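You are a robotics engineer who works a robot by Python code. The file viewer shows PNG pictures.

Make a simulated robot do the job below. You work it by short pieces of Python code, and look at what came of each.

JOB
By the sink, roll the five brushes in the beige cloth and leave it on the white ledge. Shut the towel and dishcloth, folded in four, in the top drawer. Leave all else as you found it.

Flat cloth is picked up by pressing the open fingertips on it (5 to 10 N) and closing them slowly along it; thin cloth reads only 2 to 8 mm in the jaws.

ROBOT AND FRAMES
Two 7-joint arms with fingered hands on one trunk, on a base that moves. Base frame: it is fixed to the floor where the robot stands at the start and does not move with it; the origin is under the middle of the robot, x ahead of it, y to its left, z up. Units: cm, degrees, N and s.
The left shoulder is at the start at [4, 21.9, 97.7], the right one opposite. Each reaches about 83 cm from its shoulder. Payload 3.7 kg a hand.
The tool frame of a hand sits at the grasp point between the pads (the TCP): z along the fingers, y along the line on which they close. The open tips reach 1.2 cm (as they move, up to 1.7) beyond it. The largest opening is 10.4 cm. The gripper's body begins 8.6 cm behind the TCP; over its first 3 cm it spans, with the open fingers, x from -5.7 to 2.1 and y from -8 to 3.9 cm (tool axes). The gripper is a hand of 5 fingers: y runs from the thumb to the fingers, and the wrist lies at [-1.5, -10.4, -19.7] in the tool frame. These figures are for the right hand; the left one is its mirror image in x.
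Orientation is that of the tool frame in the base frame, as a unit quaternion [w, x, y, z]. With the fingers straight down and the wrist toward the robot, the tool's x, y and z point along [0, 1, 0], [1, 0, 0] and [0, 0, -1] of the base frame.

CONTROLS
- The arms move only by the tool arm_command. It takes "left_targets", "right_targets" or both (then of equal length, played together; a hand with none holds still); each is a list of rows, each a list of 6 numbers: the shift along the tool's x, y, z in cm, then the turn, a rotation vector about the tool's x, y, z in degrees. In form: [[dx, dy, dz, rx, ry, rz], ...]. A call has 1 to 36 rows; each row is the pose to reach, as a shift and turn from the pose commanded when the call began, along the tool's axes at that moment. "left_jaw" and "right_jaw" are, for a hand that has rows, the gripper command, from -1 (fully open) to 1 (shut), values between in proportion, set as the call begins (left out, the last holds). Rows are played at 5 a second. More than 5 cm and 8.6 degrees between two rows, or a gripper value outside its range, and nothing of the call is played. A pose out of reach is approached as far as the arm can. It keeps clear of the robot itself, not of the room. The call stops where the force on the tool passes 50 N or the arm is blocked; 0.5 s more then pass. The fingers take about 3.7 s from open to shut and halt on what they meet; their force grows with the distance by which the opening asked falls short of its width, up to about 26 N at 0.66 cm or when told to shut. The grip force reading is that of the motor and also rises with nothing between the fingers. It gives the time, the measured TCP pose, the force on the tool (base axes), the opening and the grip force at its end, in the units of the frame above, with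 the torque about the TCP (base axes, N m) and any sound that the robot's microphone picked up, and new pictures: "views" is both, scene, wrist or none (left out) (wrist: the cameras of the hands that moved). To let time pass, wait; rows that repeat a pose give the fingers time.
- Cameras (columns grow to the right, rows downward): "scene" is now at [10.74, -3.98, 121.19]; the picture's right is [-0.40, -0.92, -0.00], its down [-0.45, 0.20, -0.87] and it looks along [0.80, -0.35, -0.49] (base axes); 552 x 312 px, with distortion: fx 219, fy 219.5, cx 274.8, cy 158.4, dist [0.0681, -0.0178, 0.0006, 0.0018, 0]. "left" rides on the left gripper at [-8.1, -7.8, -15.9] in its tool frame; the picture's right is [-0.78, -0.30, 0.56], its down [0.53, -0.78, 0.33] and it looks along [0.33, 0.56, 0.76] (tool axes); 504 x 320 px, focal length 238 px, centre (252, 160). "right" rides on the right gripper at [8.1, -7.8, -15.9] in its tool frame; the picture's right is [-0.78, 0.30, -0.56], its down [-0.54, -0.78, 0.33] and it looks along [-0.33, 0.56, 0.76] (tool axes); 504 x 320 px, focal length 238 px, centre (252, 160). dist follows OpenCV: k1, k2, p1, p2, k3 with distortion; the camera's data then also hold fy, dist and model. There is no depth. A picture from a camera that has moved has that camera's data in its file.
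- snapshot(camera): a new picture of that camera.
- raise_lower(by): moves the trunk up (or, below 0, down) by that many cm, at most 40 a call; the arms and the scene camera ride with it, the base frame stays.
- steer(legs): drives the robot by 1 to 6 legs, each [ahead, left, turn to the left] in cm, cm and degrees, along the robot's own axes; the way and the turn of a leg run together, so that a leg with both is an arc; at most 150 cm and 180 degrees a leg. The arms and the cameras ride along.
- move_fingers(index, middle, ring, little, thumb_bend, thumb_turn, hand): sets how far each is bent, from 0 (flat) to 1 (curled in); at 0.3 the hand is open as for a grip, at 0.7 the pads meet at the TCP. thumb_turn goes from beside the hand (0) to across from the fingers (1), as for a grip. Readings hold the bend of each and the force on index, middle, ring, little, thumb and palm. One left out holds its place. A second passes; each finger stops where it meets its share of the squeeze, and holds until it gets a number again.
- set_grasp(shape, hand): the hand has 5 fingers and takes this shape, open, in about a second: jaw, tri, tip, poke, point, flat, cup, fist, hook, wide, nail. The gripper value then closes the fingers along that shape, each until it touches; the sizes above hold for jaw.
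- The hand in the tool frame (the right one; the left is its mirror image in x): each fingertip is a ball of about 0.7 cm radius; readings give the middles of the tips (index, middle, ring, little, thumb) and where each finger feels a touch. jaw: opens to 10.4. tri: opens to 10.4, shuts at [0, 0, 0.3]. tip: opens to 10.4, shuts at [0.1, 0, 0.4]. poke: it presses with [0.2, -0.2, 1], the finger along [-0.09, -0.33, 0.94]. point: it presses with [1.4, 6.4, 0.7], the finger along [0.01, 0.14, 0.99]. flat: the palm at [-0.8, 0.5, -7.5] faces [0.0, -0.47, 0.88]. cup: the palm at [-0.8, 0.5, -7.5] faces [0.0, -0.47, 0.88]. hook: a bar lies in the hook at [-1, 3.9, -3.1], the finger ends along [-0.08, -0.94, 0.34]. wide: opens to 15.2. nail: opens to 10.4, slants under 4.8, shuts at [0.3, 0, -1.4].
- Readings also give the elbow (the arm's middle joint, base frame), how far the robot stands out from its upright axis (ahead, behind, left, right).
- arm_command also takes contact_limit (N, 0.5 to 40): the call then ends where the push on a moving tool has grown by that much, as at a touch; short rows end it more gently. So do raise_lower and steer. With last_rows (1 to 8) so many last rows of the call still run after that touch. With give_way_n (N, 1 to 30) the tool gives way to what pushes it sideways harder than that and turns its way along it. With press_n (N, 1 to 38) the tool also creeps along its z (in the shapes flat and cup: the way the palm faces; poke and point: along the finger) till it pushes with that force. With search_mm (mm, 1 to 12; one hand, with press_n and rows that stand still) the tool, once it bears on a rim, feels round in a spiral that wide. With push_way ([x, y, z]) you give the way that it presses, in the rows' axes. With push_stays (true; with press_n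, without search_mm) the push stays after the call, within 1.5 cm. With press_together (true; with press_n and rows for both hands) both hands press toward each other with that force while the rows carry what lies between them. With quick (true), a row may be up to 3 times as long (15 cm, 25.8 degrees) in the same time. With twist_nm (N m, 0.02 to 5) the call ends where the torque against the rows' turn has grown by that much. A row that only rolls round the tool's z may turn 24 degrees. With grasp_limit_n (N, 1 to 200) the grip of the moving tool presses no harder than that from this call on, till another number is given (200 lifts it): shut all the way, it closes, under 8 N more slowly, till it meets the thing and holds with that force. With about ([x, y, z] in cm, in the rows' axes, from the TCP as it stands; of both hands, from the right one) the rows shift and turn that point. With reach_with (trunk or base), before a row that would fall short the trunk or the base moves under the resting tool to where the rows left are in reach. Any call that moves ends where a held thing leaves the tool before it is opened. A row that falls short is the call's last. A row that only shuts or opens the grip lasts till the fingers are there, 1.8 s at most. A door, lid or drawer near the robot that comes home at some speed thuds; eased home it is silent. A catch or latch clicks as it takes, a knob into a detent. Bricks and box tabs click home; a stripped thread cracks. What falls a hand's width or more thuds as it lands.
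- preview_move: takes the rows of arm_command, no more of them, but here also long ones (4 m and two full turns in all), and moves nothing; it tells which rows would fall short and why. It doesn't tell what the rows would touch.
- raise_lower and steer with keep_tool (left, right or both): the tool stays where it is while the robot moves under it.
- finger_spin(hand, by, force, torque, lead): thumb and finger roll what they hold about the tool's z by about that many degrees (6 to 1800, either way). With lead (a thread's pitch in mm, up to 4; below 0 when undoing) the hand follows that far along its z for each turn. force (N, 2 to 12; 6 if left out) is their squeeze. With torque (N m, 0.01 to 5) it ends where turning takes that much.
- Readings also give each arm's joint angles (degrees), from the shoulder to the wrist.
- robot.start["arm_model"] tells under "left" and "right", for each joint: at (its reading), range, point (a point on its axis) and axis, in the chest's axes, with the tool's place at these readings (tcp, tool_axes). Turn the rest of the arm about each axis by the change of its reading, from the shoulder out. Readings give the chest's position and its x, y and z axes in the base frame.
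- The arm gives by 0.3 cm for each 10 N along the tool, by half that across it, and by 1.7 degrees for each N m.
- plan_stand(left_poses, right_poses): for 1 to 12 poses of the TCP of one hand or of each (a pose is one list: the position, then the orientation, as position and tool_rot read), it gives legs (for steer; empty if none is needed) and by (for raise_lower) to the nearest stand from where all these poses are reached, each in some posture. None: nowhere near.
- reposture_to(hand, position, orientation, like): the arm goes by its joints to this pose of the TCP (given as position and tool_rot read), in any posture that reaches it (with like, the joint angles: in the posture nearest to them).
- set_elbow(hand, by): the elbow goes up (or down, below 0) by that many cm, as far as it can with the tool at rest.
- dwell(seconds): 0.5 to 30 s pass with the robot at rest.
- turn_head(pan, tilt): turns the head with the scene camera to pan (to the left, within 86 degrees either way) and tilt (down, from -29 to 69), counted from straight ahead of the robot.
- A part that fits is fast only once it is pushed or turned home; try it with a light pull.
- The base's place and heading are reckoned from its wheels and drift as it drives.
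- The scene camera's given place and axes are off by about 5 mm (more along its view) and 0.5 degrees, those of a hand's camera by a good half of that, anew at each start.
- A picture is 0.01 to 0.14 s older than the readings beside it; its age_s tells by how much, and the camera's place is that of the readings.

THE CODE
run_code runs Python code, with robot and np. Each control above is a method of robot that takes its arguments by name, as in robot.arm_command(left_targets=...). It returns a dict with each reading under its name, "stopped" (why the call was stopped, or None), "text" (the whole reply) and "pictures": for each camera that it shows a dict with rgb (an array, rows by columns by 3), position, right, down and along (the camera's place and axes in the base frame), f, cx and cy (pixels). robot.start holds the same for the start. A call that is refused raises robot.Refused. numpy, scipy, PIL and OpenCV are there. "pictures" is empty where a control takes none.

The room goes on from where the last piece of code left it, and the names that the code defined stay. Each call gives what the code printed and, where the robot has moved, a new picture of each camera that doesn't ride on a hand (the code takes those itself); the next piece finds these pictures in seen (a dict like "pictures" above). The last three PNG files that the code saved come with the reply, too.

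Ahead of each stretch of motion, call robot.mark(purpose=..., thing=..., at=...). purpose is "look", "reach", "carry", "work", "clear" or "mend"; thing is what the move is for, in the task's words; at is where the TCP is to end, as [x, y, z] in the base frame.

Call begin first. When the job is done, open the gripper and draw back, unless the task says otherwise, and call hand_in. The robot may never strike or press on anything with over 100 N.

Request:
begin()

```text
The code runs in /workdir/runs/start0.
time_s: 0.0
left_position: [57.68, 2.76, 89.87]
left_tool_rot: [0.0, 0.706, 0.708, -0.001]
left_ft_force: [0.0, 0.0, 0.0]
left_wrist_torque: [0.0, 0.0, 0.0]
left_grip_width: 10.36
left_gripper_force: 0.1
left_shape: jaw
left_bend: [0.3, 0.3, 0.3, 0.3, 0.3, 0.97]
left_finger forces: [0.0, 0.0, 0.1, 0.1, 0.1, 0.0]
left_fingertips: [[-0.6, 5.75, 0.34], [1.12, 5.88, 0.39], [2.82, 6.0, 0.14], [4.36, 5.68, -1.95], [0.05, -5.89, 0.23]]
left_joint angles: [88.7, 15.0, -65.1, 83.9, 51.7, -96.9, 58.4]
left_elbow: [35.1, 28.4, 97.8]
right_position: [39.18, -34.12, 97.04]
right_tool_rot: [-0.002, 0.705, 0.709, 0.0]
right_ft_force: [0.0, 0.0, 0.0]
right_wrist_torque: [0.0, 0.0, 0.0]
right_grip_width: 10.36
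right_gripper_force: 0.1
right_shape: jaw
right_bend: [0.3, 0.3, 0.3, 0.3, 0.3, 0.97]
right_finger forces: [0.0, 0.0, 0.1, 0.0, 0.0, 0.1]
right_fingertips: [[0.65, 5.8, 0.28], [-1.12, 5.85, 0.31], [-2.8, 5.89, 0.07], [-4.33, 5.65, -1.88], [0.04, -5.96, 0.18]]
right_joint angles: [93.8, 77.6, -51.7, 119.8, -92.9, 98.1, -140.4]
right_elbow: [12.18, -52.61, 99.5]
trunk travel left (down, up): [-21.4, 25.8]
robot x, y, heading: [0.06, -0.05, -0.2]
stands out: [65.0, 43.0, 36.0, 60.0]
chest position: [0.11, -0.16, 97.61]
chest axes: [[1.0, 0.0, -0.0013], [0.0, 1.0, 0.0016], [0.0013, -0.0016, 1.0]]
head pan, tilt: [-23.8, 29.4]
at 0 s; pictures: scene
```

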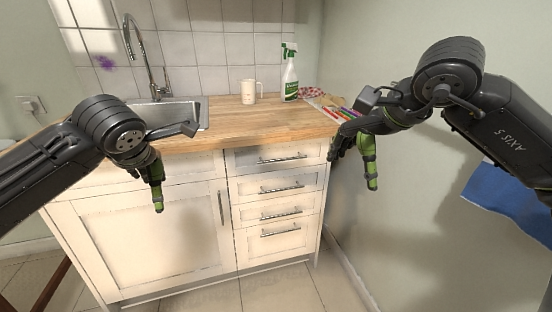

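```python
import numpy as np, cv2, json
from PIL import Image
print(robot.start.keys())
print({k:(v if k!='pictures' else None) for k,v in robot.start.items() if k not in('pictures','text')})
def save(pic,name,s=3,crop=None):
    im=pic['rgb']
    if crop: im=im[crop[1]:crop[3],crop[0]:crop[2]]
    im=cv2.resize(im,None,fx=s,fy=s,interpolation=cv2.INTER_CUBIC)
    Image.fromarray(im).save(name)
P={}
for c in ['scene','left','right']:
    r=robot.snapshot(camera=c)
    P[c]=r['pictures'][c]
    print({k:v for k,v in P[c].items() if k!='rgb'})
    save(P[c],c+'.png',3)
```

```text
dict_keys(['stopped', 'text', 'time_s', 'left_position', 'left_tool_rot', 'left_ft_force', 'left_wrist_torque', 'left_grip_width', 'left_gripper_force', 'left_shape', 'left_bend', 'left_finger forces', 'left_fingertips', 'left_joint angles', 'left_elbow', 'right_position', 'right_tool_rot', 'right_ft_force', 'right_wrist_torque', 'right_grip_width', 'right_gripper_force', 'right_shape', 'right_bend', 'right_finger forces', 'right_fingertips', 'right_joint angles', 'right_elbow', 'trunk travel left (down, up)', 'robot x, y, heading', 'stands out', 'chest position', 'chest axes', 'head pan, tilt', 'pictures', 'arm_model'])
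{'stopped': None, 'time_s': 0.0, 'left_position': [57.68, 2.76, 89.87], 'left_tool_rot': [0.0, 0.706, 0.708, -0.001], 'left_ft_force': [0.0, 0.0, 0.0], 'left_wrist_torque': [0.0, 0.0, 0.0], 'left_grip_width': 10.36, 'left_gripper_force': 0.1, 'left_shape': 'jaw', 'left_bend': [0.3, 0.3, 0.3, 0.3, 0.3, 0.97], 'left_finger forces': [0.0, 0.0, 0.1, 0.1, 0.1, 0.0], 'left_fingertips': [[-0.6, 5.75, 0.34], [1.12, 5.88, 0.39], [2.82, 6.0, 0.14], [4.36, 5.68, -1.95], [0.05, -5.89, 0.23]], 'left_joint angles': [88.7, 15.0, -65.1, 83.9, 51.7, -96.9, 58.4], 'left_elbow': [35.1, 28.4, 97.8], 'right_position': [39.18, -34.12, 97.04], 'right_tool_rot': [-0.002, 0.705, 0.709, 0.0], 'right_ft_force': [0.0, 0.0, 0.0], 'right_wrist_torque': [0.0, 0.0, 0.0], 'right_grip_width': 10.36, 'right_gripper_force': 0.1, 'right_shape': 'jaw', 'right_bend': [0.3, 0.3, 0.3, 0.3, 0.3, 0.97], 'right_finger forces': [0.0, 0.0, 0.1, 0.0, 0.0, 0.1], 'right_fingertips': [[0.65, 5.8, 0.28], [-1.12, 5.85, 0.31], [-2.8, 5.89, 0.07], [-4.33, 5.65, -1.88], [0.04, -5.96, 0.18]], 'right_joint angles': [93.8, 77.6, -51.7, 119.8, -92.9, 98.1, -140.4], 'right_elbow': [12.18, -52.61, 99.5], 'trunk travel left (down, up)': [-21.4, 25.8], 'robot x, y, heading': [0.06, -0.05, -0.2], 'stands out': [65.0, 43.0, 36.0, 60.0], 'chest position': [0.11, -0.16, 97.61], 'chest axes': [[1.0, 0.0, -0.0013], [0.0, 1.0, 0.0016], [0.0013, -0.0016, 1.0]], 'head pan, tilt': [-23.8, 29.4], 'arm_model': {'left': {'at': [88.66, 15.04, -65.08, 83.89, 51.73, -96.92, 58.44], 'range': [[-66.0, 170.0], [-23.0, 147.0], [-147.0, 147.0], [2.0, 144.0], [-164.0, 164.0], [-115.0, 115.0], [-172.0, 172.0]], 'point': [[3.88, 15.22, 0.04], [3.88, 22.07, 0.03], [13.06, 24.54, -0.18], [34.99, 28.55, 0.18], [40.1, 21.36, 3.91], [46.99, 4.58, 12.13], [50.3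, 4.58, 7.74]], 'axis': [[0.0, -1.0, 0.0016], [0.022, 0.0016, 0.9998], [-0.9655, -0.2595, 0.0217], [0.0893, -0.4084, -0.9084], [-0.3459, 0.8426, -0.4128], [-0.678, -0.5286, -0.5108], [-0.6022, 0.0009, 0.7984]], 'slides': [False, False, False, False, False, False, False], 'tcp': [57.45, 3.04, -7.58], 'tool_axes': [[-0.0044, 1.0, -0.0045], [1.0, 0.0044, 0.0004], [0.0005, -0.0045, -1.0]]}, 'right': {'at': [93.75, 77.6, -51.7, 119.85, -92.87, 98.05, -140.45], 'range': [[-66.0, 170.0], [-23.0, 147.0], [-147.0, 147.0], [2.0, 144.0], [-164.0, 164.0], [-115.0, 115.0], [-172.0, 172.0]], 'point': [[3.88, -14.9, 0.09], [3.88, -21.76, 0.1], [5.91, -31.05, 0.25], [12.12, -52.4, 1.94], [18.09, -47.99, 8.0], [28.46, -35.39, 19.4], [31.78, -35.36, 15.01]], 'axis': [[0.0, -1.0, 0.0016], [0.0668, -0.0016, -0.9978], [0.2142, -0.9767, 0.0159], [-0.6563, -0.1318, 0.7429], [0.5209, 0.6331, 0.5726], [-0.5123, 0.7684, -0.3835], [0.6031, 0.0039, -0.7977]], 'slides': [False, False, False, False, False, False, False], 'tcp': [38.93, -33.81, -0.31], 'tool_axes': [[-0.0057, 1.0, 0.0006], [1.0, 0.0057, 0.0016], [0.0016, 0.0007, -1.0]]}}}
{'position': array([ 10.74,  -3.98, 121.19]), 'right': array([-0.4033, -0.9151, -0.001 ]), 'down': array([-0.4504,  0.1994, -0.8702]), 'along': array([ 0.7965, -0.3505, -0.4926]), 'f': 219.0, 'cx': 274.8, 'cy': 158.4, 'fy': 219.5, 'dist': array([ 0.0681, -0.0178,  0.0006,  0.0018,  0.    ]), 'model': 'radial', 'age_s': 0.03}
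{'position': array([ 49.83,  -5.37, 105.83]), 'right': array([-0.2932, -0.7787, -0.5547]), 'down': array([-0.7798,  0.5304, -0.3324]), 'along': array([ 0.553 ,  0.3352, -0.7627]), 'f': 237.7, 'cx': 252.0, 'cy': 160.0, 'age_s': 0.048}
{'position': array([ 31.47, -26.18, 112.98]), 'right': array([ 0.3011, -0.776 ,  0.5543]), 'down': array([-0.7737, -0.5385, -0.3338]), 'along': array([ 0.5575, -0.3283, -0.7624]), 'f': 237.7, 'cx': 252.0, 'cy': 160.0, 'age_s': 0.026}
at 0 s; pictures: scene.png, left.png, right.png
```

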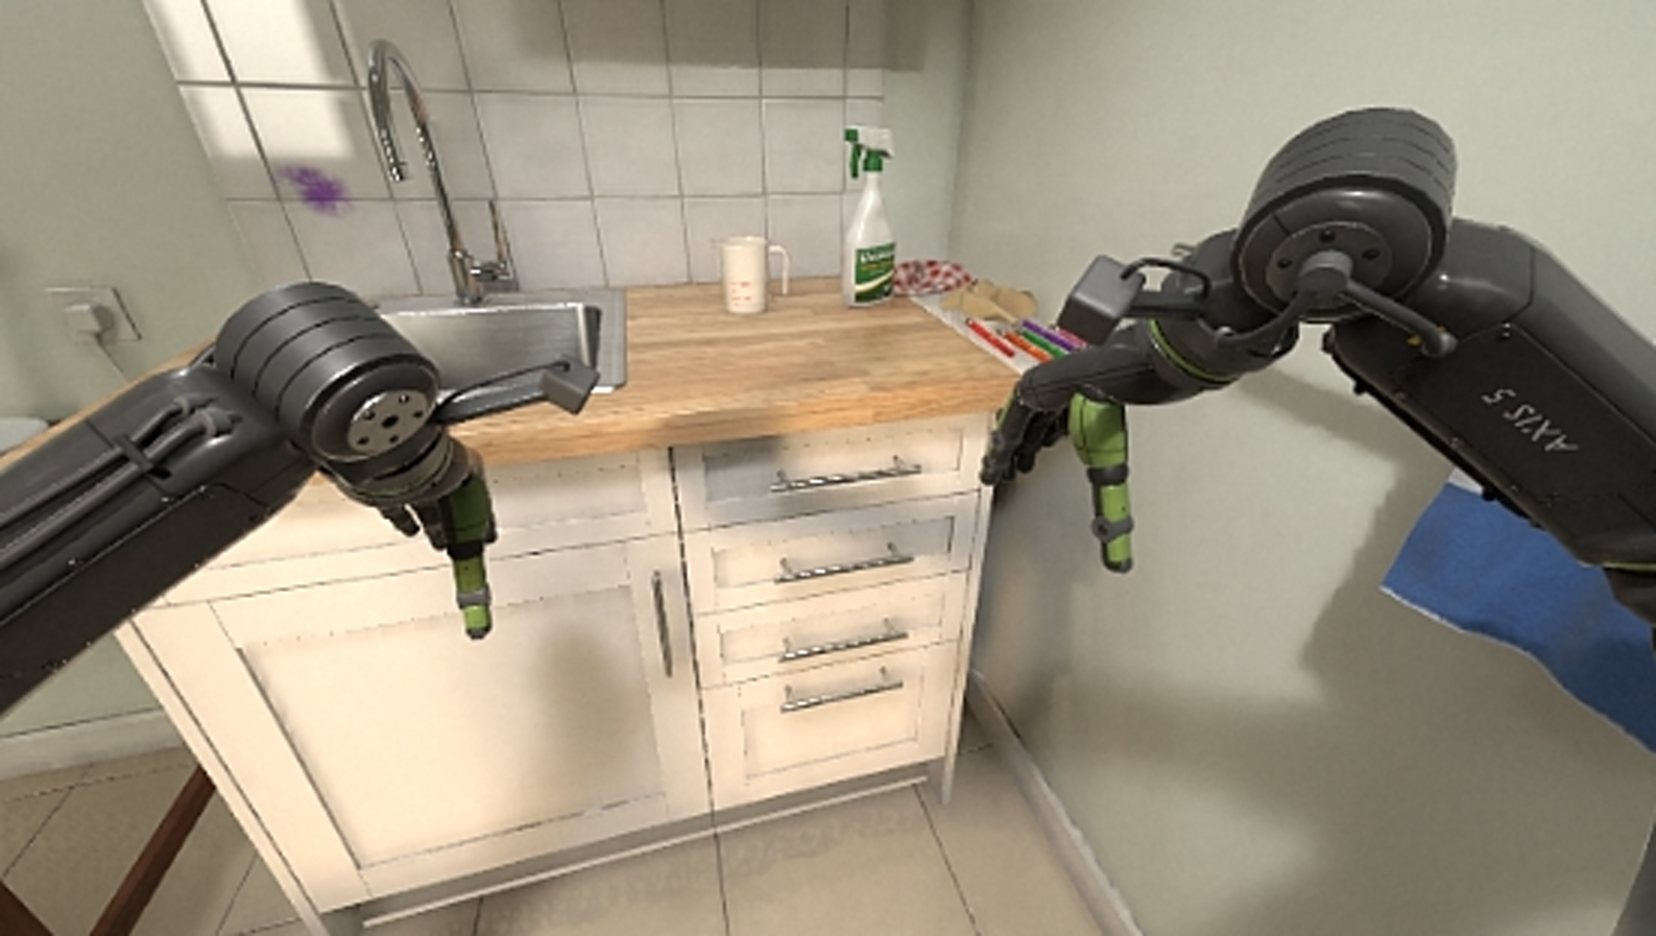

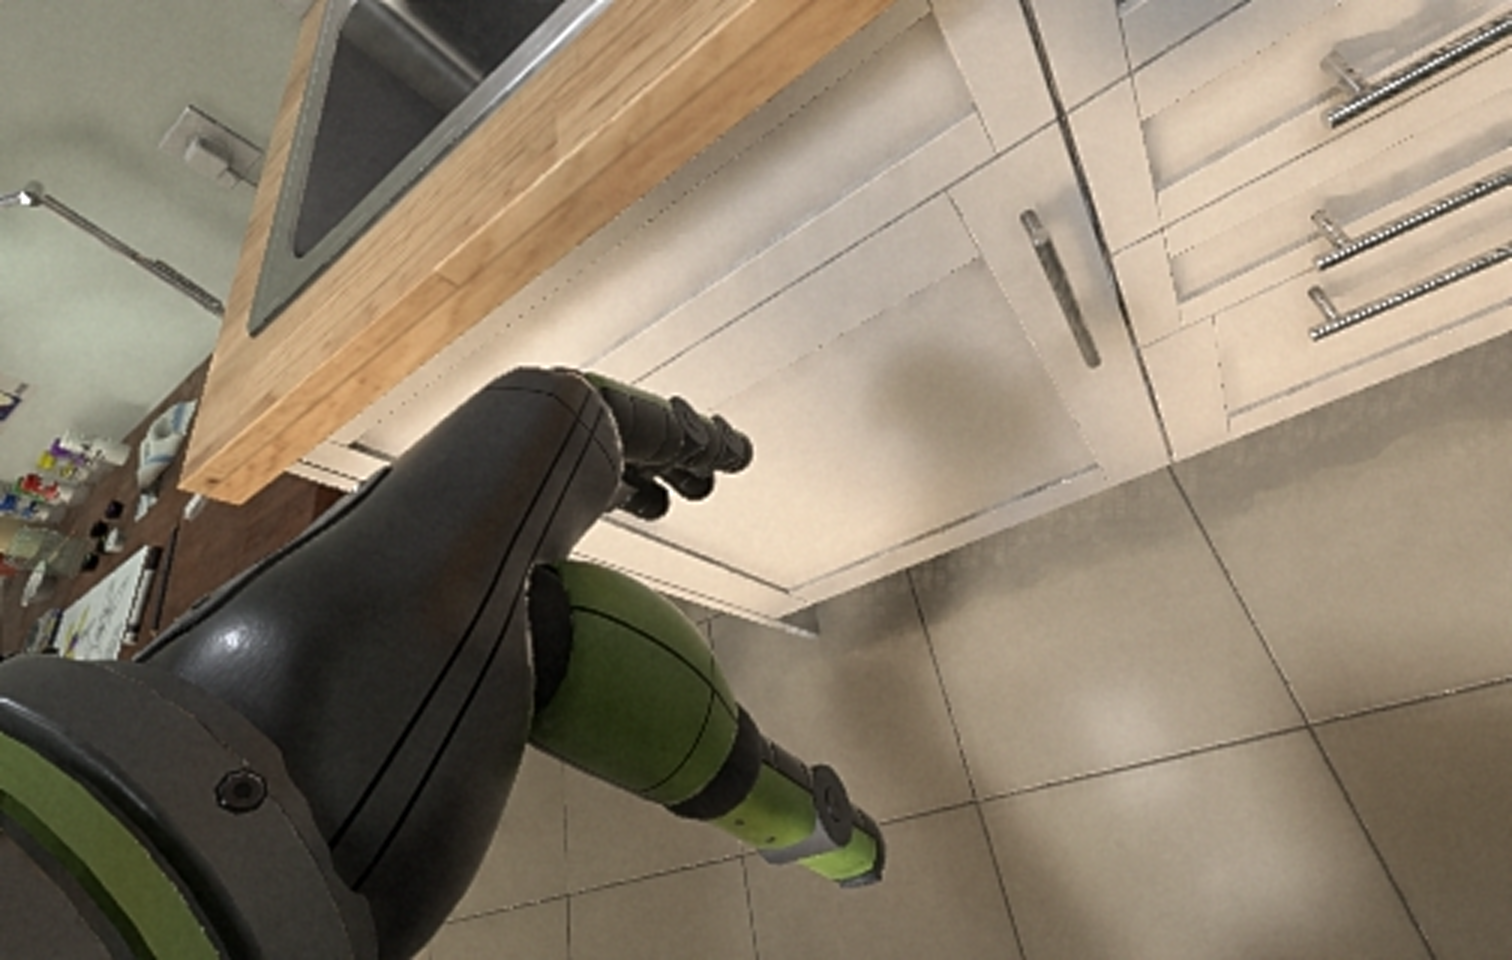

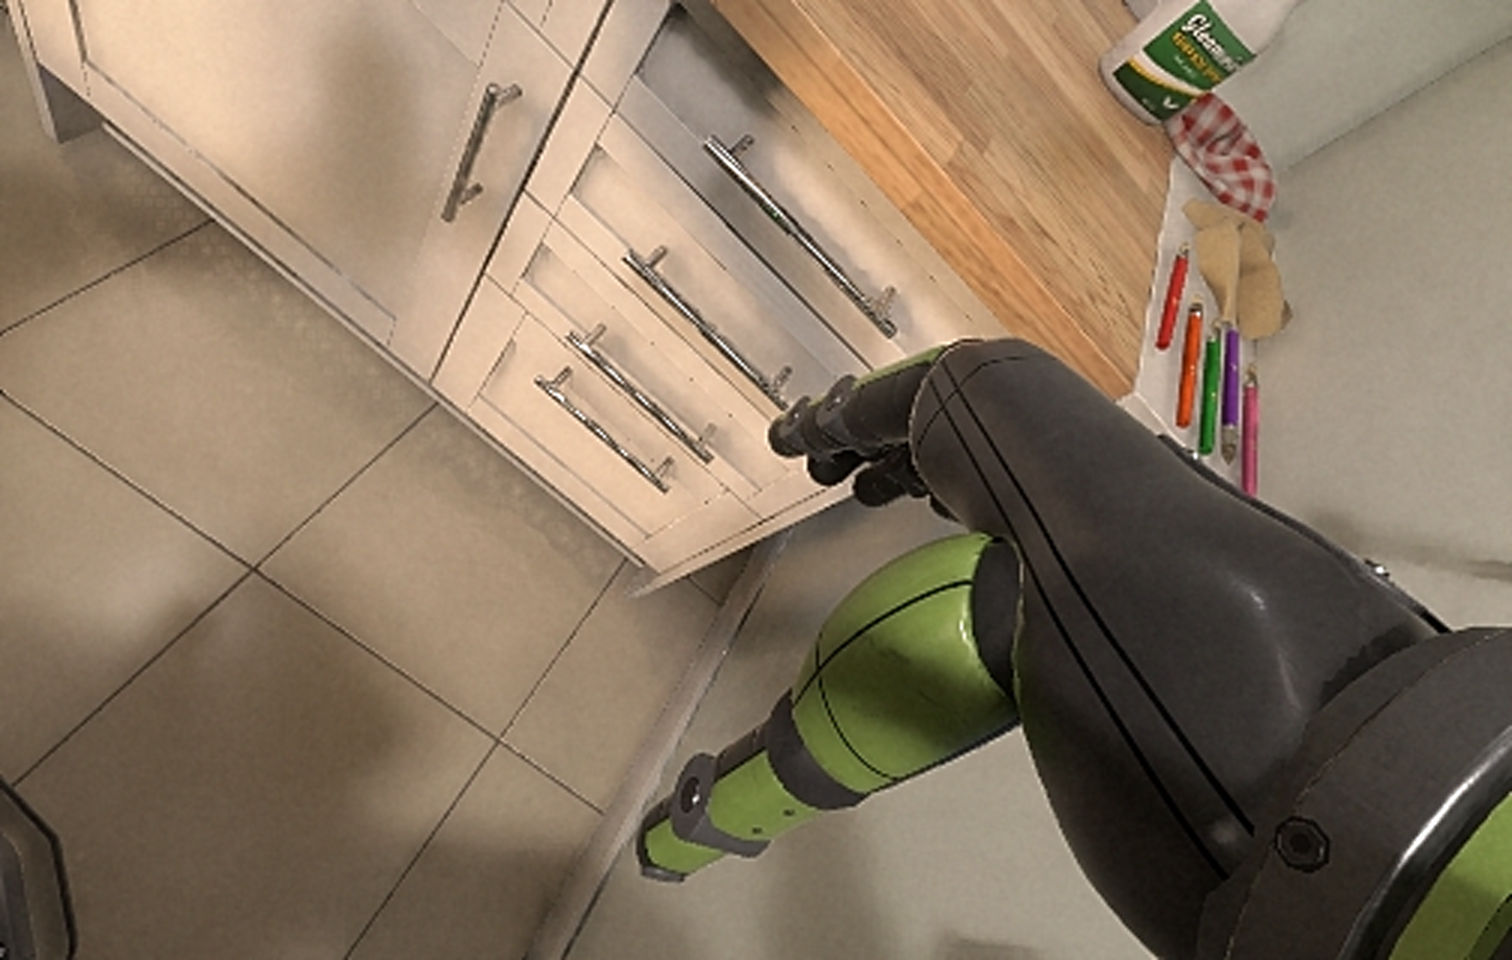

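```python
robot.mark(purpose="look",thing="towel and white ledge",at=[39.18,-34.12,97.04])
r=robot.turn_head(pan=-65,tilt=30)
P['s1']=r['pictures']['scene']; save(P['s1'],'a.png',3)
save(P['right'],'b.png',6,(340,20,460,190))
```

```text
at 1 s; pictures: scene, a.png, b.png
```

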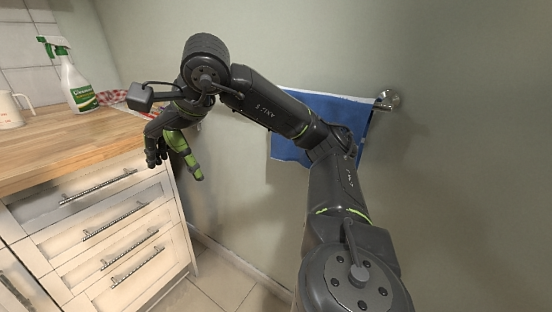

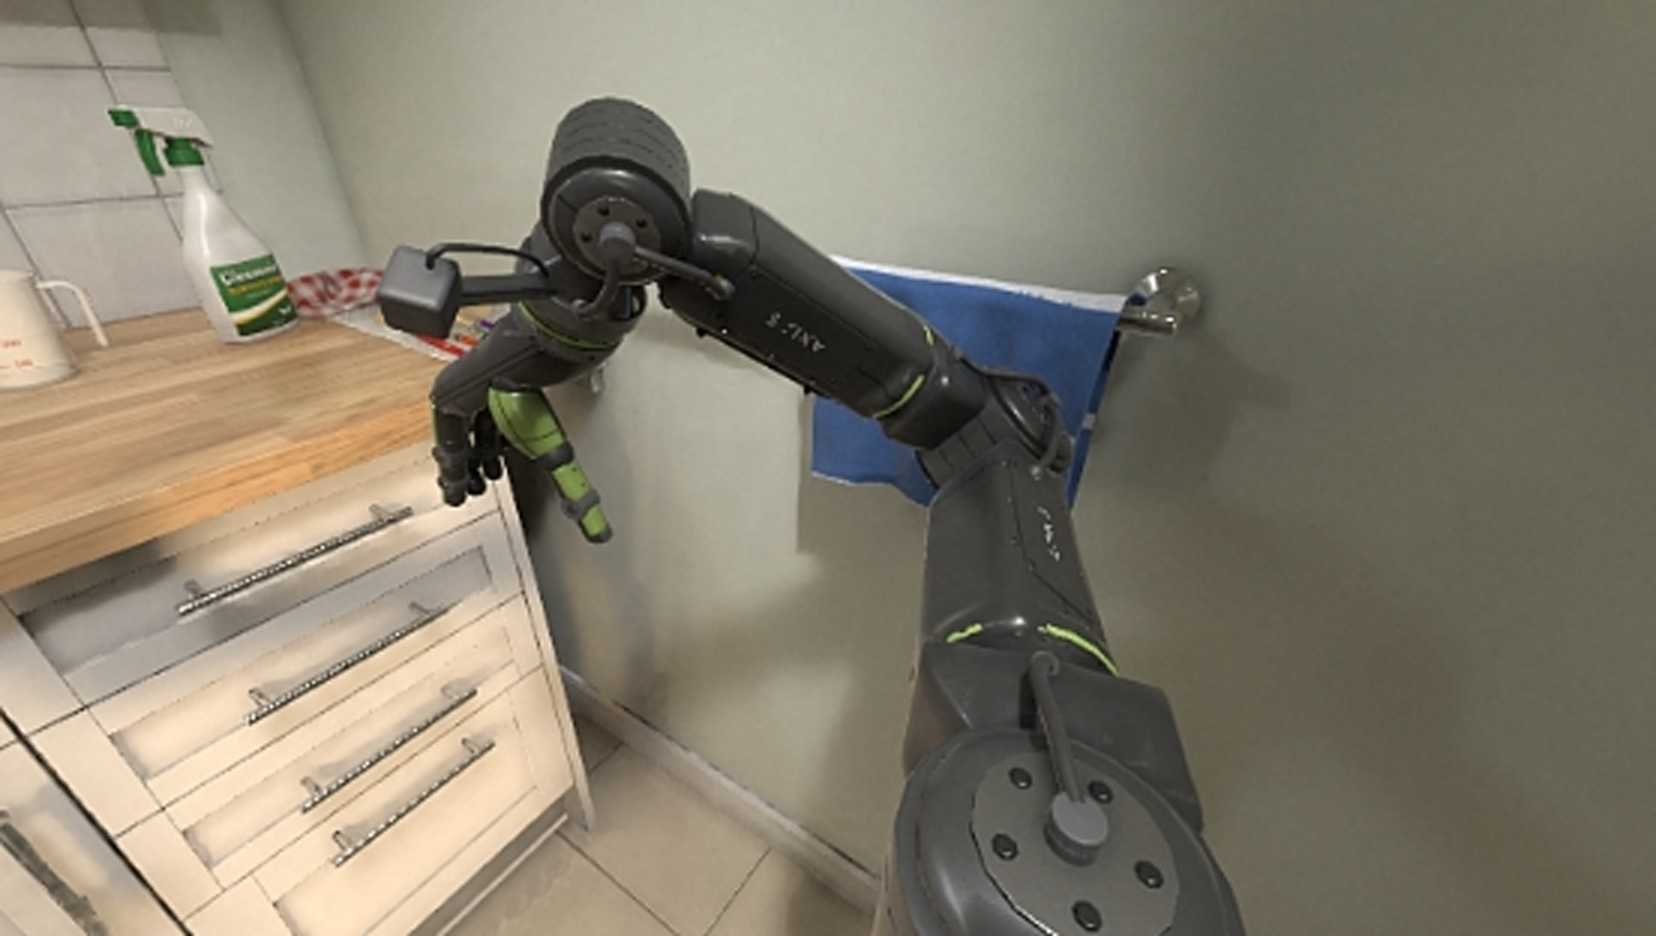

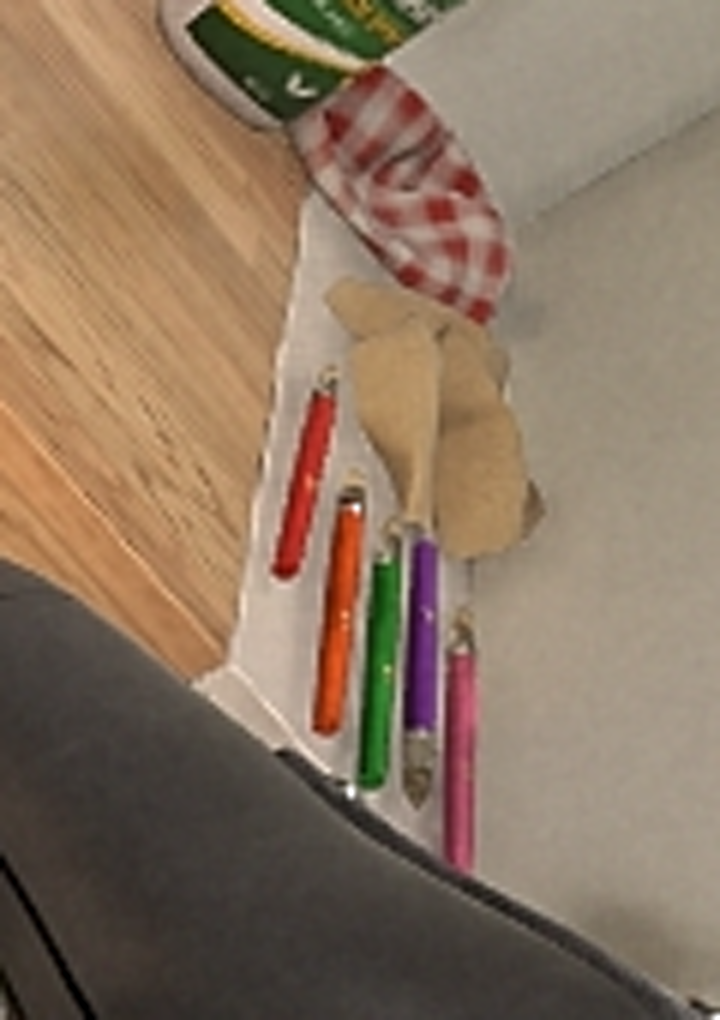

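```python
from scipy.spatial.transform import Rotation as Rot
def ray(pic,u,v):
    f=pic['f']; fy=pic.get('fy',f)
    if 'dist' in pic:
        K=np.array([[f,0,pic['cx']],[0,fy,pic['cy']],[0,0,1]])
        p=cv2.undistortPoints(np.array([[[u,v]]],float),K,np.array(pic['dist']))[0,0]
    else: p=[(u-pic['cx'])/f,(v-pic['cy'])/fy]
    d=np.array(pic['right'])*p[0]+np.array(pic['down'])*p[1]+np.array(pic['along'])
    return np.array(pic['position'],float),d/np.linalg.norm(d)
def onp(pic,u,v,val,ax=2):
    o,d=ray(pic,u,v); return o+d*(val-o[ax])/d[ax]
def proj(pic,X):
    X=np.atleast_2d(np.array(X,float))-pic['position']
    c=np.stack([X@pic['right'],X@pic['down'],X@pic['along']],1)
    x=c[:,0]/c[:,2]; y=c[:,1]/c[:,2]
    if 'dist' in pic:
        k1,k2,p1,p2,k3=pic['dist']; r2=x*x+y*y; k=1+k1*r2+k2*r2**2+k3*r2**3
        x,y=x*k+2*p1*x*y+p2*(r2+2*x*x), y*k+p1*(r2+2*y*y)+2*p2*x*y
    return np.stack([pic['cx']+pic['f']*x,pic['cy']+pic.get('fy',pic['f'])*y],1)
def tri(*obs):
    A=np.zeros((3,3));b=np.zeros(3);R=[]
    for pic,u,v in obs:
        o,d=ray(pic,u,v); M=np.eye(3)-np.outer(d,d); A+=M;b+=M@o;R.append((o,d))
    X=np.linalg.solve(A,b)
    return X.round(1),[round(float(np.linalg.norm(np.cross(X-o,d))),2) for o,d in R]
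def p3(x,y,s=3,o=(0,0)): return ((x+.5)/s-.5+o[0],(y+.5)/s-.5+o[1])
S,L,R_,S1=P['scene'],P['left'],P['right'],P['s1']
print('top handle left end',tri((S,*p3(772,489)),(R_,*p3(708,143)),(S1,*p3(178,609))))
print('top handle right end',tri((S,*p3(920,468)),(R_,*p3(893,333)),(S1,*p3(411,511))))
print('2nd handle left end',tri((S,*p3(777,580)),(R_,*p3(627,257)),(L,*p3(1328,120))))
print('door handle top',tri((S,*p3(656,573)),(R_,*p3(492,88)),(L,*p3(1028,212))))
print('red brush end',tri((S,*p3(1012,355)),(R_,*p3(1163,347))))
print('red brush tip',tri((S,*p3(968,320)),(R_,*p3(1182,257))))
print('counter fr corner',tri((S,*p3(1022,373)),(R_,*p3(1134,394))))
print('drawer top-left corner',tri((S,*p3(679,535)),(R_,*p3(578,72)),(L,*p3(1058,118))))
```

```text
top handle left end (array([ 80.2, -27.2,  78.5]), [0.42, 0.16, 0.52])
top handle right end (array([ 78.4, -48.1,  77.5]), [0.18, 0.15, 0.25])
2nd handle left end (array([ 78. , -27. ,  65.2]), [0.56, 0.43, 0.35])
door handle top (array([ 81.2, -11.7,  68.9]), [0.46, 0.5, 0.76])
red brush end (array([ 95.8, -75.5,  84.4]), [0.3, 0.3])
red brush tip (array([106.3, -73.6,  87.7]), [0.25, 0.25])
counter fr corner (array([ 88.6, -72.8,  83.4]), [0.68, 0.68])
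drawer top-left corner (array([ 84.2, -15.9,  71.9]), [0.67, 0.57, 0.53])
at 1 s; pictures: none, as the robot has not moved
```

```python
print('right leg',onp(S,*p3(947,803),0),onp(R_,*p3(636,596),0),onp(S1,*p3(588,829),0))
print('left leg',onp(L,*p3(818,635),0),onp(R_,*p3(58,143),0))
print('base R wall',onp(S,*p3(965,700),0),onp(S,*p3(1118,935),0),onp(S1,*p3(570,710),0),onp(S1,*p3(875,918),0))
print('tile',[onp(S,*p3(*q),0).round(1) for q in [(717,835),(728,933),(916,785),(975,933)]])
print('tile R',[onp(R_,*p3(*q),0).round(1) for q in [(255,568),(498,739),(432,407),(622,562),(347,958),(15,784),(0,392)]])
for z in (84,86,88,90):
    print(z,'front edge',[onp(S,*p3(*q),z).round(1)[:2] for q in [(480,433),(700,408),(1020,373)]], 'R',[onp(R_,*p3(*q),z).round(1)[:2] for q in [(790,20),(1134,394)]],'L',[onp(L,*p3(*q),z).round(1)[:2] for q in [(182,485),(760,5)]])
    print('  back',[onp(S,*p3(*q),z).round(1)[:2] for q in [(630,287),(840,277)]],'ledge edge',[onp(S,*p3(*q),z).round(1)[:2] for q in [(908,297),(1020,370)]],[onp(R_,*p3(*q),z).round(1)[:2] for q in [(1173,155),(1134,394)]])
save(S,'a.png',8,(270,70,380,150))
```

```text
right leg [ 77.36343501 -59.40269662   0.        ] [ 78.83670883 -61.362805     0.        ] [ 79.0072303  -58.79341768   0.        ]
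left leg [92.97087395 40.60499674  0.        ] [93.40613038 41.51784588  0.        ]
base R wall [ 97.26753253 -77.3764658    0.        ] [ 46.9732133  -72.44958206   0.        ] [102.2074007  -78.18600931   0.        ] [ 24.37950778 -67.32906335   0.        ]
tile [array([ 89.4, -16.1,   0. ]), array([ 72.7, -13.4,   0. ]), array([ 83.1, -55.8,   0. ]), array([ 56.3, -50.9,   0. ])]
tile R [array([ 55.2, -11.8,   0. ]), array([ 49. , -51.3,   0. ]), array([ 89.2, -16.8,   0. ]), array([ 83. , -56.5,   0. ]), array([ 19.9, -47.2,   0. ]), array([25. , -7.1,  0. ]), array([60.3, 22.4,  0. ])]
84 front edge [array([99.1,  5.5]), array([ 95.7, -22.2]), array([ 88.6, -71.6])] R [array([ 91.1, -27.1]), array([ 86.3, -71.7])] L [array([103.8,  61.1]), array([92.9, -6.3])]
  back [array([169.5, -24.9]), array([159.5, -73.3])] ledge edge [array([136.2, -79. ]), array([ 89.6, -72.4])] [array([141.4, -80.3]), array([ 86.3, -71.7])]
86 front edge [array([94.3,  5. ]), array([ 91.2, -21.2]), array([ 84.4, -68. ])] R [array([ 87., -27.]), array([ 82.5, -68.5])] L [array([98.9, 55. ]), array([89. , -6.2])]
  back [array([160.9, -23.8]), array([151.5, -69.6])] ledge edge [array([129.5, -74.9]), array([ 85.4, -68.8])] [array([133.8, -76.6]), array([ 82.5, -68.5])]
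88 front edge [array([89.6,  4.5]), array([ 86.6, -20.2]), array([ 80.2, -64.3])] R [array([ 82.9, -27. ]), array([ 78.7, -65.4])] L [array([93.9, 48.9]), array([85. , -6.1])]
  back [array([152.4, -22.6]), array([143.5, -65.9])] ledge edge [array([122.7, -70.9]), array([ 81.1, -65.1])] [array([126.3, -72.8]), array([ 78.7, -65.4])]
90 front edge [array([84.8,  4. ]), array([ 82. , -19.2]), array([ 76. , -60.7])] R [array([ 78.7, -26.9]), array([ 75. , -62.3])] L [array([89. , 42.8]), array([81.1, -6. ])]
  back [array([143.8, -21.5]), array([135.5, -62.2])] ledge edge [array([116. , -66.9]), array([ 76.9, -61.4])] [array([118.7, -69.1]), array([ 75. , -62.3])]
at 1 s; pictures: a.png
```

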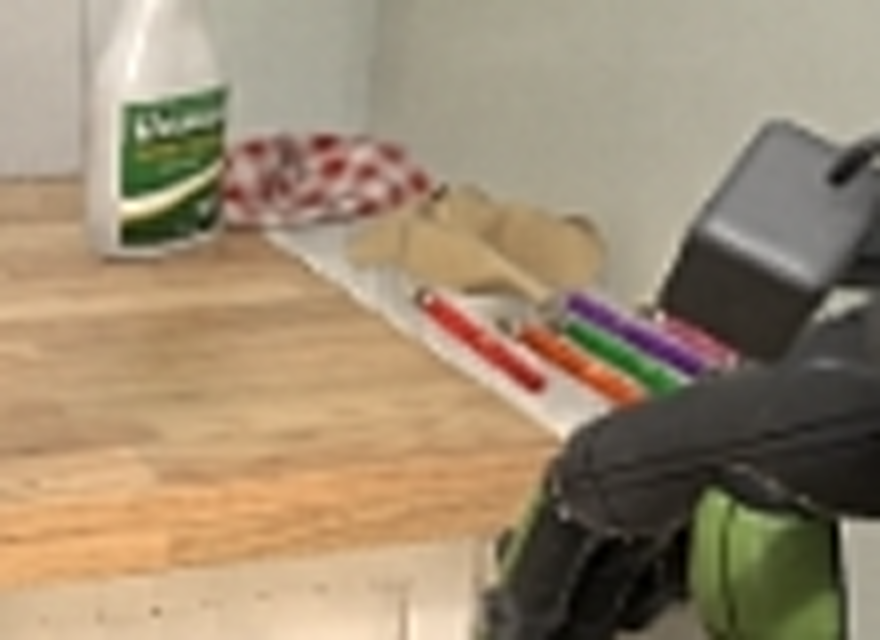

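```python
TH=np.radians(-8.7)
def Rz(a): return np.array([[np.cos(a),-np.sin(a),0],[np.sin(a),np.cos(a),0],[0,0,1]])
RW=Rz(TH)   # room->base
def toR(X): return np.array(X)@RW
def toB(X): return np.array(X)@RW.T
def onR(pic,u,v,val,ax=2):
    o,d=ray(pic,u,v); o=toR(o); d=toR(d); return o+d*(val-o[ax])/d[ax]
np.set_printoptions(precision=1,suppress=True,linewidth=160)
for n,q in dict(rose=(1168,295)).items(): print(n,onR(S1,*p3(*q),-64,1))
for vv in (-56,-58):
  print(vv,[onR(S1,*p3(*q),vv,1) for q in [(1130,298),(835,258),(812,472),(930,506),(1075,505),(1175,322)]], onR(S,*p3(1382,585),vv,1))
print('base corner',[onR(R_,*p3(60,830),z) for z in (15,25,35)])
print('sink right',onR(S,*p3(625,385),90),onR(S,*p3(627,288),90))
print('jug',onR(S,*p3(745,313),90),'spray',onR(S,*p3(870,307),90))
print('ledge',onR(S,*p3(908,297),90),onR(S,*p3(1020,372),90),onR(R_,*p3(1134,394),90),onR(R_,*p3(1173,155),90))
for n,a,b in [('red',(1163,347),(1185,243)),('orange',(1183,426),(1197,296)),('green',(1206,453),(1216,320)),('purple',(1230,330),(1229,463)),('pink',(1250,497),(1252,365))]:
    print(n,onR(R_,*p3(*a),90.7),onR(R_,*p3(*b),90.7))
r=robot.preview_move(right_targets=[[0,10,0,0,0,0]]); print(r['text'])
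```

```text
rose [ 14.  -64.  107.5]
-56 [array([ 15.2, -56. , 108.9]), array([ 38.7, -56. , 108.9]), array([ 41.3, -56. ,  87.2]), array([ 27.9, -56. ,  87.9]), array([ 15.6, -56. ,  92.4]), array([ 12.3, -56. , 107.8])] [ 41.3 -56.   87. ]
-58 [array([ 15.6, -58. , 108.4]), array([ 40. , -58. , 108.4]), array([ 42.7, -58. ,  85.8]), array([ 28.8, -58. ,  86.5]), array([ 16. , -58. ,  91.2]), array([ 12.5, -58. , 107.2])] [ 42.4 -58.   85.7]
base corner [array([ 25.8, -11.3,  15. ]), array([ 26.7, -12.3,  25. ]), array([ 27.7, -13.3,  35. ])]
sink right [93.7  1.8 90. ] [144.8   1.1  90. ]
jug [122.3 -18.   90. ] spray [120.3 -39.7  90. ]
ledge [124.7 -48.5  90. ] [ 84.6 -48.7  90. ] [ 83.5 -50.2  90. ] [127.7 -50.3  90. ]
red [ 91.1 -51.8  90.7] [110.5 -53.1  90.7]
orange [ 84.6 -55.2  90.7] [104.1 -55.6  90.7]
green [ 84.5 -58.4  90.7] [104.  -58.8  90.7]
purple [105.2 -61.1  90.7] [ 86.4 -61.5  90.7]
pink [ 85.3 -64.5  90.7] [104.  -64.9  90.7]
every row is in reach
right fingertips at the last pose, as now bent (base frame): [[54.9, -33.3, 96.9], [55.0, -35.0, 96.8], [55.0, -36.7, 97.2], [54.8, -38.2, 99.1], [43.2, -34.0, 97.0]]
at 1 s; pictures: scene
```

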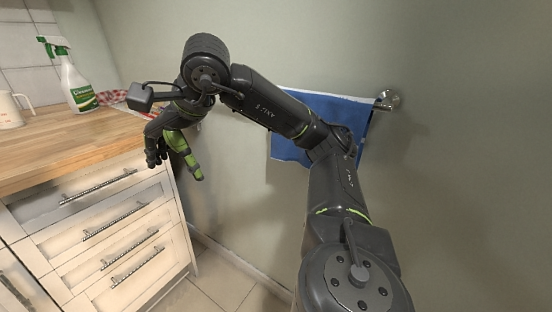

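```python
from scipy.optimize import least_squares
AM=robot.start['arm_model']
ST=dict(robot.start)
def upd(r):
    for k,v in r.items():
        if k not in('pictures',): ST[k]=v
    return r
def rodr(a,t):
    K=np.array([[0,-a[2],a[1]],[a[2],0,-a[0]],[-a[1],a[0],0]]); return np.eye(3)+np.sin(t)*K+(1-np.cos(t))*K@K
_AM={h:dict(at=np.array(AM[h]['at']),pt=np.array(AM[h]['point']),ax=np.array(AM[h]['axis'])/np.linalg.norm(AM[h]['axis'],axis=1)[:,None],tcp=np.array(AM[h]['tcp']),R=np.array(AM[h]['tool_axes']).T,rng=np.array(AM[h]['range'])) for h in('left','right')}
def fkc(h,q):
    m=_AM[h]; R=np.eye(3); t=np.zeros(3); pts=[];axs=[]
    d=np.radians(np.array(q)-m['at'])
    for i in range(7):
        pts.append(R@m['pt'][i]+t); axs.append(R@m['ax'][i])
        Ri=rodr(m['ax'][i],d[i]); t=t+R@(m['pt'][i]-Ri@m['pt'][i]); R=R@Ri
    return R@m['tcp']+t,R@m['R'],np.array(pts),np.array(axs)
def chestR():  # chest pose in room frame
    return toR(ST['chest position']),RW.T@np.array(ST['chest axes']).T
def mkchest(u,v,z,hd=0): return np.array([u,v,z],float),Rz(np.radians(hd))
def fk(h,q,ch=None):
    c,C=ch if ch is not None else chestR()
    p,R,pts,ax=fkc(h,q); return C@p+c,C@R,pts@C.T+c
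def q2R(q): return Rot.from_quat([q[1],q[2],q[3],q[0]]).as_matrix()
def R2q(R):
    q=Rot.from_matrix(R).as_quat(); return [float(q[3]),float(q[0]),float(q[1]),float(q[2])]
def pose(h): return toR(ST[h+'_position']),RW.T@q2R(ST[h+'_tool_rot'])
def ik(h,p,R,q0,ch=None,w=0.02,elb=None):
    c,C=ch if ch is not None else chestR()
    pc=C.T@(np.array(p)-c); Rc=C.T@R; rng=_AM[h]['rng']; q0=np.clip(np.array(q0,float),rng[:,0]+2.1,rng[:,1]-2.1)
    def res(q):
        pp,RR,pts,_=fkc(h,q)
        e=[*(pp-pc),*(Rot.from_matrix(RR@Rc.T).as_rotvec()*30),*(w*np.radians(q-q0))]
        if elb is not None: e+=list(0.01*(C@pts[3]+c-elb))
        return e
    s=least_squares(res,q0,bounds=(rng[:,0]+2,rng[:,1]-2),x_scale=30)
    return s.x,float(np.linalg.norm(s.fun[:6]))
def iks(h,p,R,ch=None,n=25,seed=0):
    rs=np.random.RandomState(seed); rng=_AM[h]['rng']; out=[]
    for i in range(n):
        q0=rng[:,0]+(rng[:,1]-rng[:,0])*(.15+.7*rs.rand(7))
        q,e=ik(h,p,R,q0,ch,w=0.005)
        if e<.15: out.append(q)
    return out
def margin(h,q):
    rng=_AM[h]['rng']; return float(np.minimum(q-rng[:,0],rng[:,1]-q).min())
def ori(yaw=0,pitch=0,roll=0):
    # fingers down, y (thumb->fingers) along yaw in room frame; pitch>0: fingers lean toward +y tool; roll>0: fingers lean toward +x tool
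    R0=np.array([[0,1,0],[1,0,0],[0,0,-1.]]).T
    return Rz(np.radians(yaw))@R0@Rot.from_euler('XY',[-pitch,roll],degrees=True).as_matrix()
for h in('left','right'):
    p,R,pts=fk(h,ST[h+'_joint angles']); print(p,pose(h)[0],pts[3],pts[5])
print(ori(0,20)[:,2]*10,ori(0,0,20)[:,2]*10)
def show(h,p,R,ch,n=20):
    s=iks(h,p,R,ch,n)
    s.sort(key=lambda q:fk(h,q,ch)[2][3][2])
    for q in s[::max(1,len(s)//6)]: print('  ',q.round(0),'elbow',fk(h,q,ch)[2][3],'m',round(margin(h,q)))
    if not s: print('  none')
ch=mkchest(48,-10,120)
print('R down');show('right',[100,-35,91],ori(10),ch)
print('L down');show('left',[100,-10,91],ori(-10),ch)
print('L brush');show('left',[95,-60,91],ori(-90),ch)
print('R brush y-left');show('right',[95,-55,91],ori(90),ch)
print('R brush y-right');show('right',[95,-60,91],ori(-90),ch)
```

```text
[56.5 11.5 90. ] [56.6 11.5 89.9] [30.4 33.4 97.8] [ 45.9  11.4 109.7]
[ 43.7 -27.7  97.2] [ 43.9 -27.8  97. ] [ 20.  -50.1  99.5] [ 33.6 -30.9 116.9]
[ 3.4  0.  -9.4] [ 0.   3.4 -9.4]
R down
   [ 27.  -4.  16. 106.   4. -98. -24.] elbow [ 68.2 -29.9  92.9] m 17
   [ 35. -21.  33. 106. -12. -97. -44.] elbow [ 70.6 -21.5  96.6] m 2
   [ 35. -21.  33. 106. -12. -97. -44.] elbow [ 70.6 -21.5  96.6] m 2
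   [ 32.  41. -27. 106.  39. -79.  22.] elbow [ 66.3 -52.1 100.4] m 36
   [ 33.  44. -30. 106.  41. -77.  24.] elbow [ 66.4 -53.  101.4] m 38
   [  38.   49.  -38.  106. -136.   73. -151.] elbow [ 66.7 -54.8 104. ] m 21
   [  66.   59.  -77.  106. -129.   57. -136.] elbow [ 68.4 -58.  113.2] m 35
L down
   [ 30. -12. -24.  97.  -8. -93.  15.] elbow [68.7  4.8 94.1] m 11
   [ 26. -21. -16.  97. -17. -91.   4.] elbow [66.5  0.2 94.5] m 2
   [ 26. -21. -16.  97. -17. -91.   4.] elbow [66.5  0.2 94.5] m 2
   [ 33.  -5. -31.  97.  -1. -94.  23.] elbow [70.5  8.2 94.6] m 18
   [ 39.   3. -41.  97.   9. -93.  34.] elbow [73.1 12.6 96.4] m 22
   [ 54.  15. -62.  97.  26. -87.  53.] elbow [ 77.7  18.7 102.7] m 28
   [  73.   20.  -86.   97. -141.   76. -110.] elbow [ 81.   21.2 111.3] m 23
   [  84.   20. -100.   97. -134.   68. -101.] elbow [ 82.2  21.  116.6] m 30
L brush
  none
R brush y-left
   [  47.   44.   -7.   51.   73. -113. -100.] elbow [ 70.1 -53.7 106. ] m 2
   [  47.   45.  -10.   51.   75. -112. -100.] elbow [ 69.9 -54.  106.2] m 3
   [ 64.  59. -61.  52. -67.  93.  79.] elbow [ 68.2 -58.1 113.1] m 22
   [ 77.  61. -89.  52. -52.  87.  75.] elbow [ 68.5 -58.6 116.4] m 28
   [  84.   12.  101.   51.  -75. -112. -153.] elbow [ 82.2 -40.5 116.5] m 3
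   [ 92.  15. 118.  52.  86. 103.  26.] elbow [ 82.  -41.8 120.3] m 12
R brush y-right
   [  33.   15.   17.   89.  -32. -107.   53.] elbow [ 70.  -40.7  95.6] m 8
   [ 41.  -1.  36.  89. -54. -93.  39.] elbow [ 73.9 -32.4  97.2] m 22
   [  32.   44.  -16.   89.   10. -113.   86.] elbow [ 65.9 -53.6 101.7] m 2
   [  37.   52.  -28.   89.   22. -111.   96.] elbow [ 65.5 -56.2 105.1] m 4
   [  49.   60.  -50.   89.   36. -105.  106.] elbow [ 65.6 -58.6 110. ] m 10
   [ 111.   -4.  140.   89.    6.   20. -106.] elbow [ 82.  -30.9 130.2] m 7
   [-56. 145.   4.  89. -88.  53. -49.] elbow [ 74.6 -49.8 133.1] m 2
at 1 s; pictures: none, as the robot has not moved
```

```python
robot.mark(purpose="reach",thing="beige cloth",at=[57.7,2.8,113.9])
r=upd(robot.raise_lower(by=24)); print(r['stopped'],r['chest position'],r['right_ft_force'])
r=upd(robot.turn_head(pan=-45,tilt=32))
P['s2']=r['pictures']['scene']; save(P['s2'],'a.png',3)
P['r2']=robot.snapshot(camera='right')['pictures']['right']; save(P['r2'],'b.png',3)
```

```text
None [0.29, -0.21, 121.63] [-0.2, 0.1, 0.1]
at 6 s; pictures: scene, a.png, b.png
```

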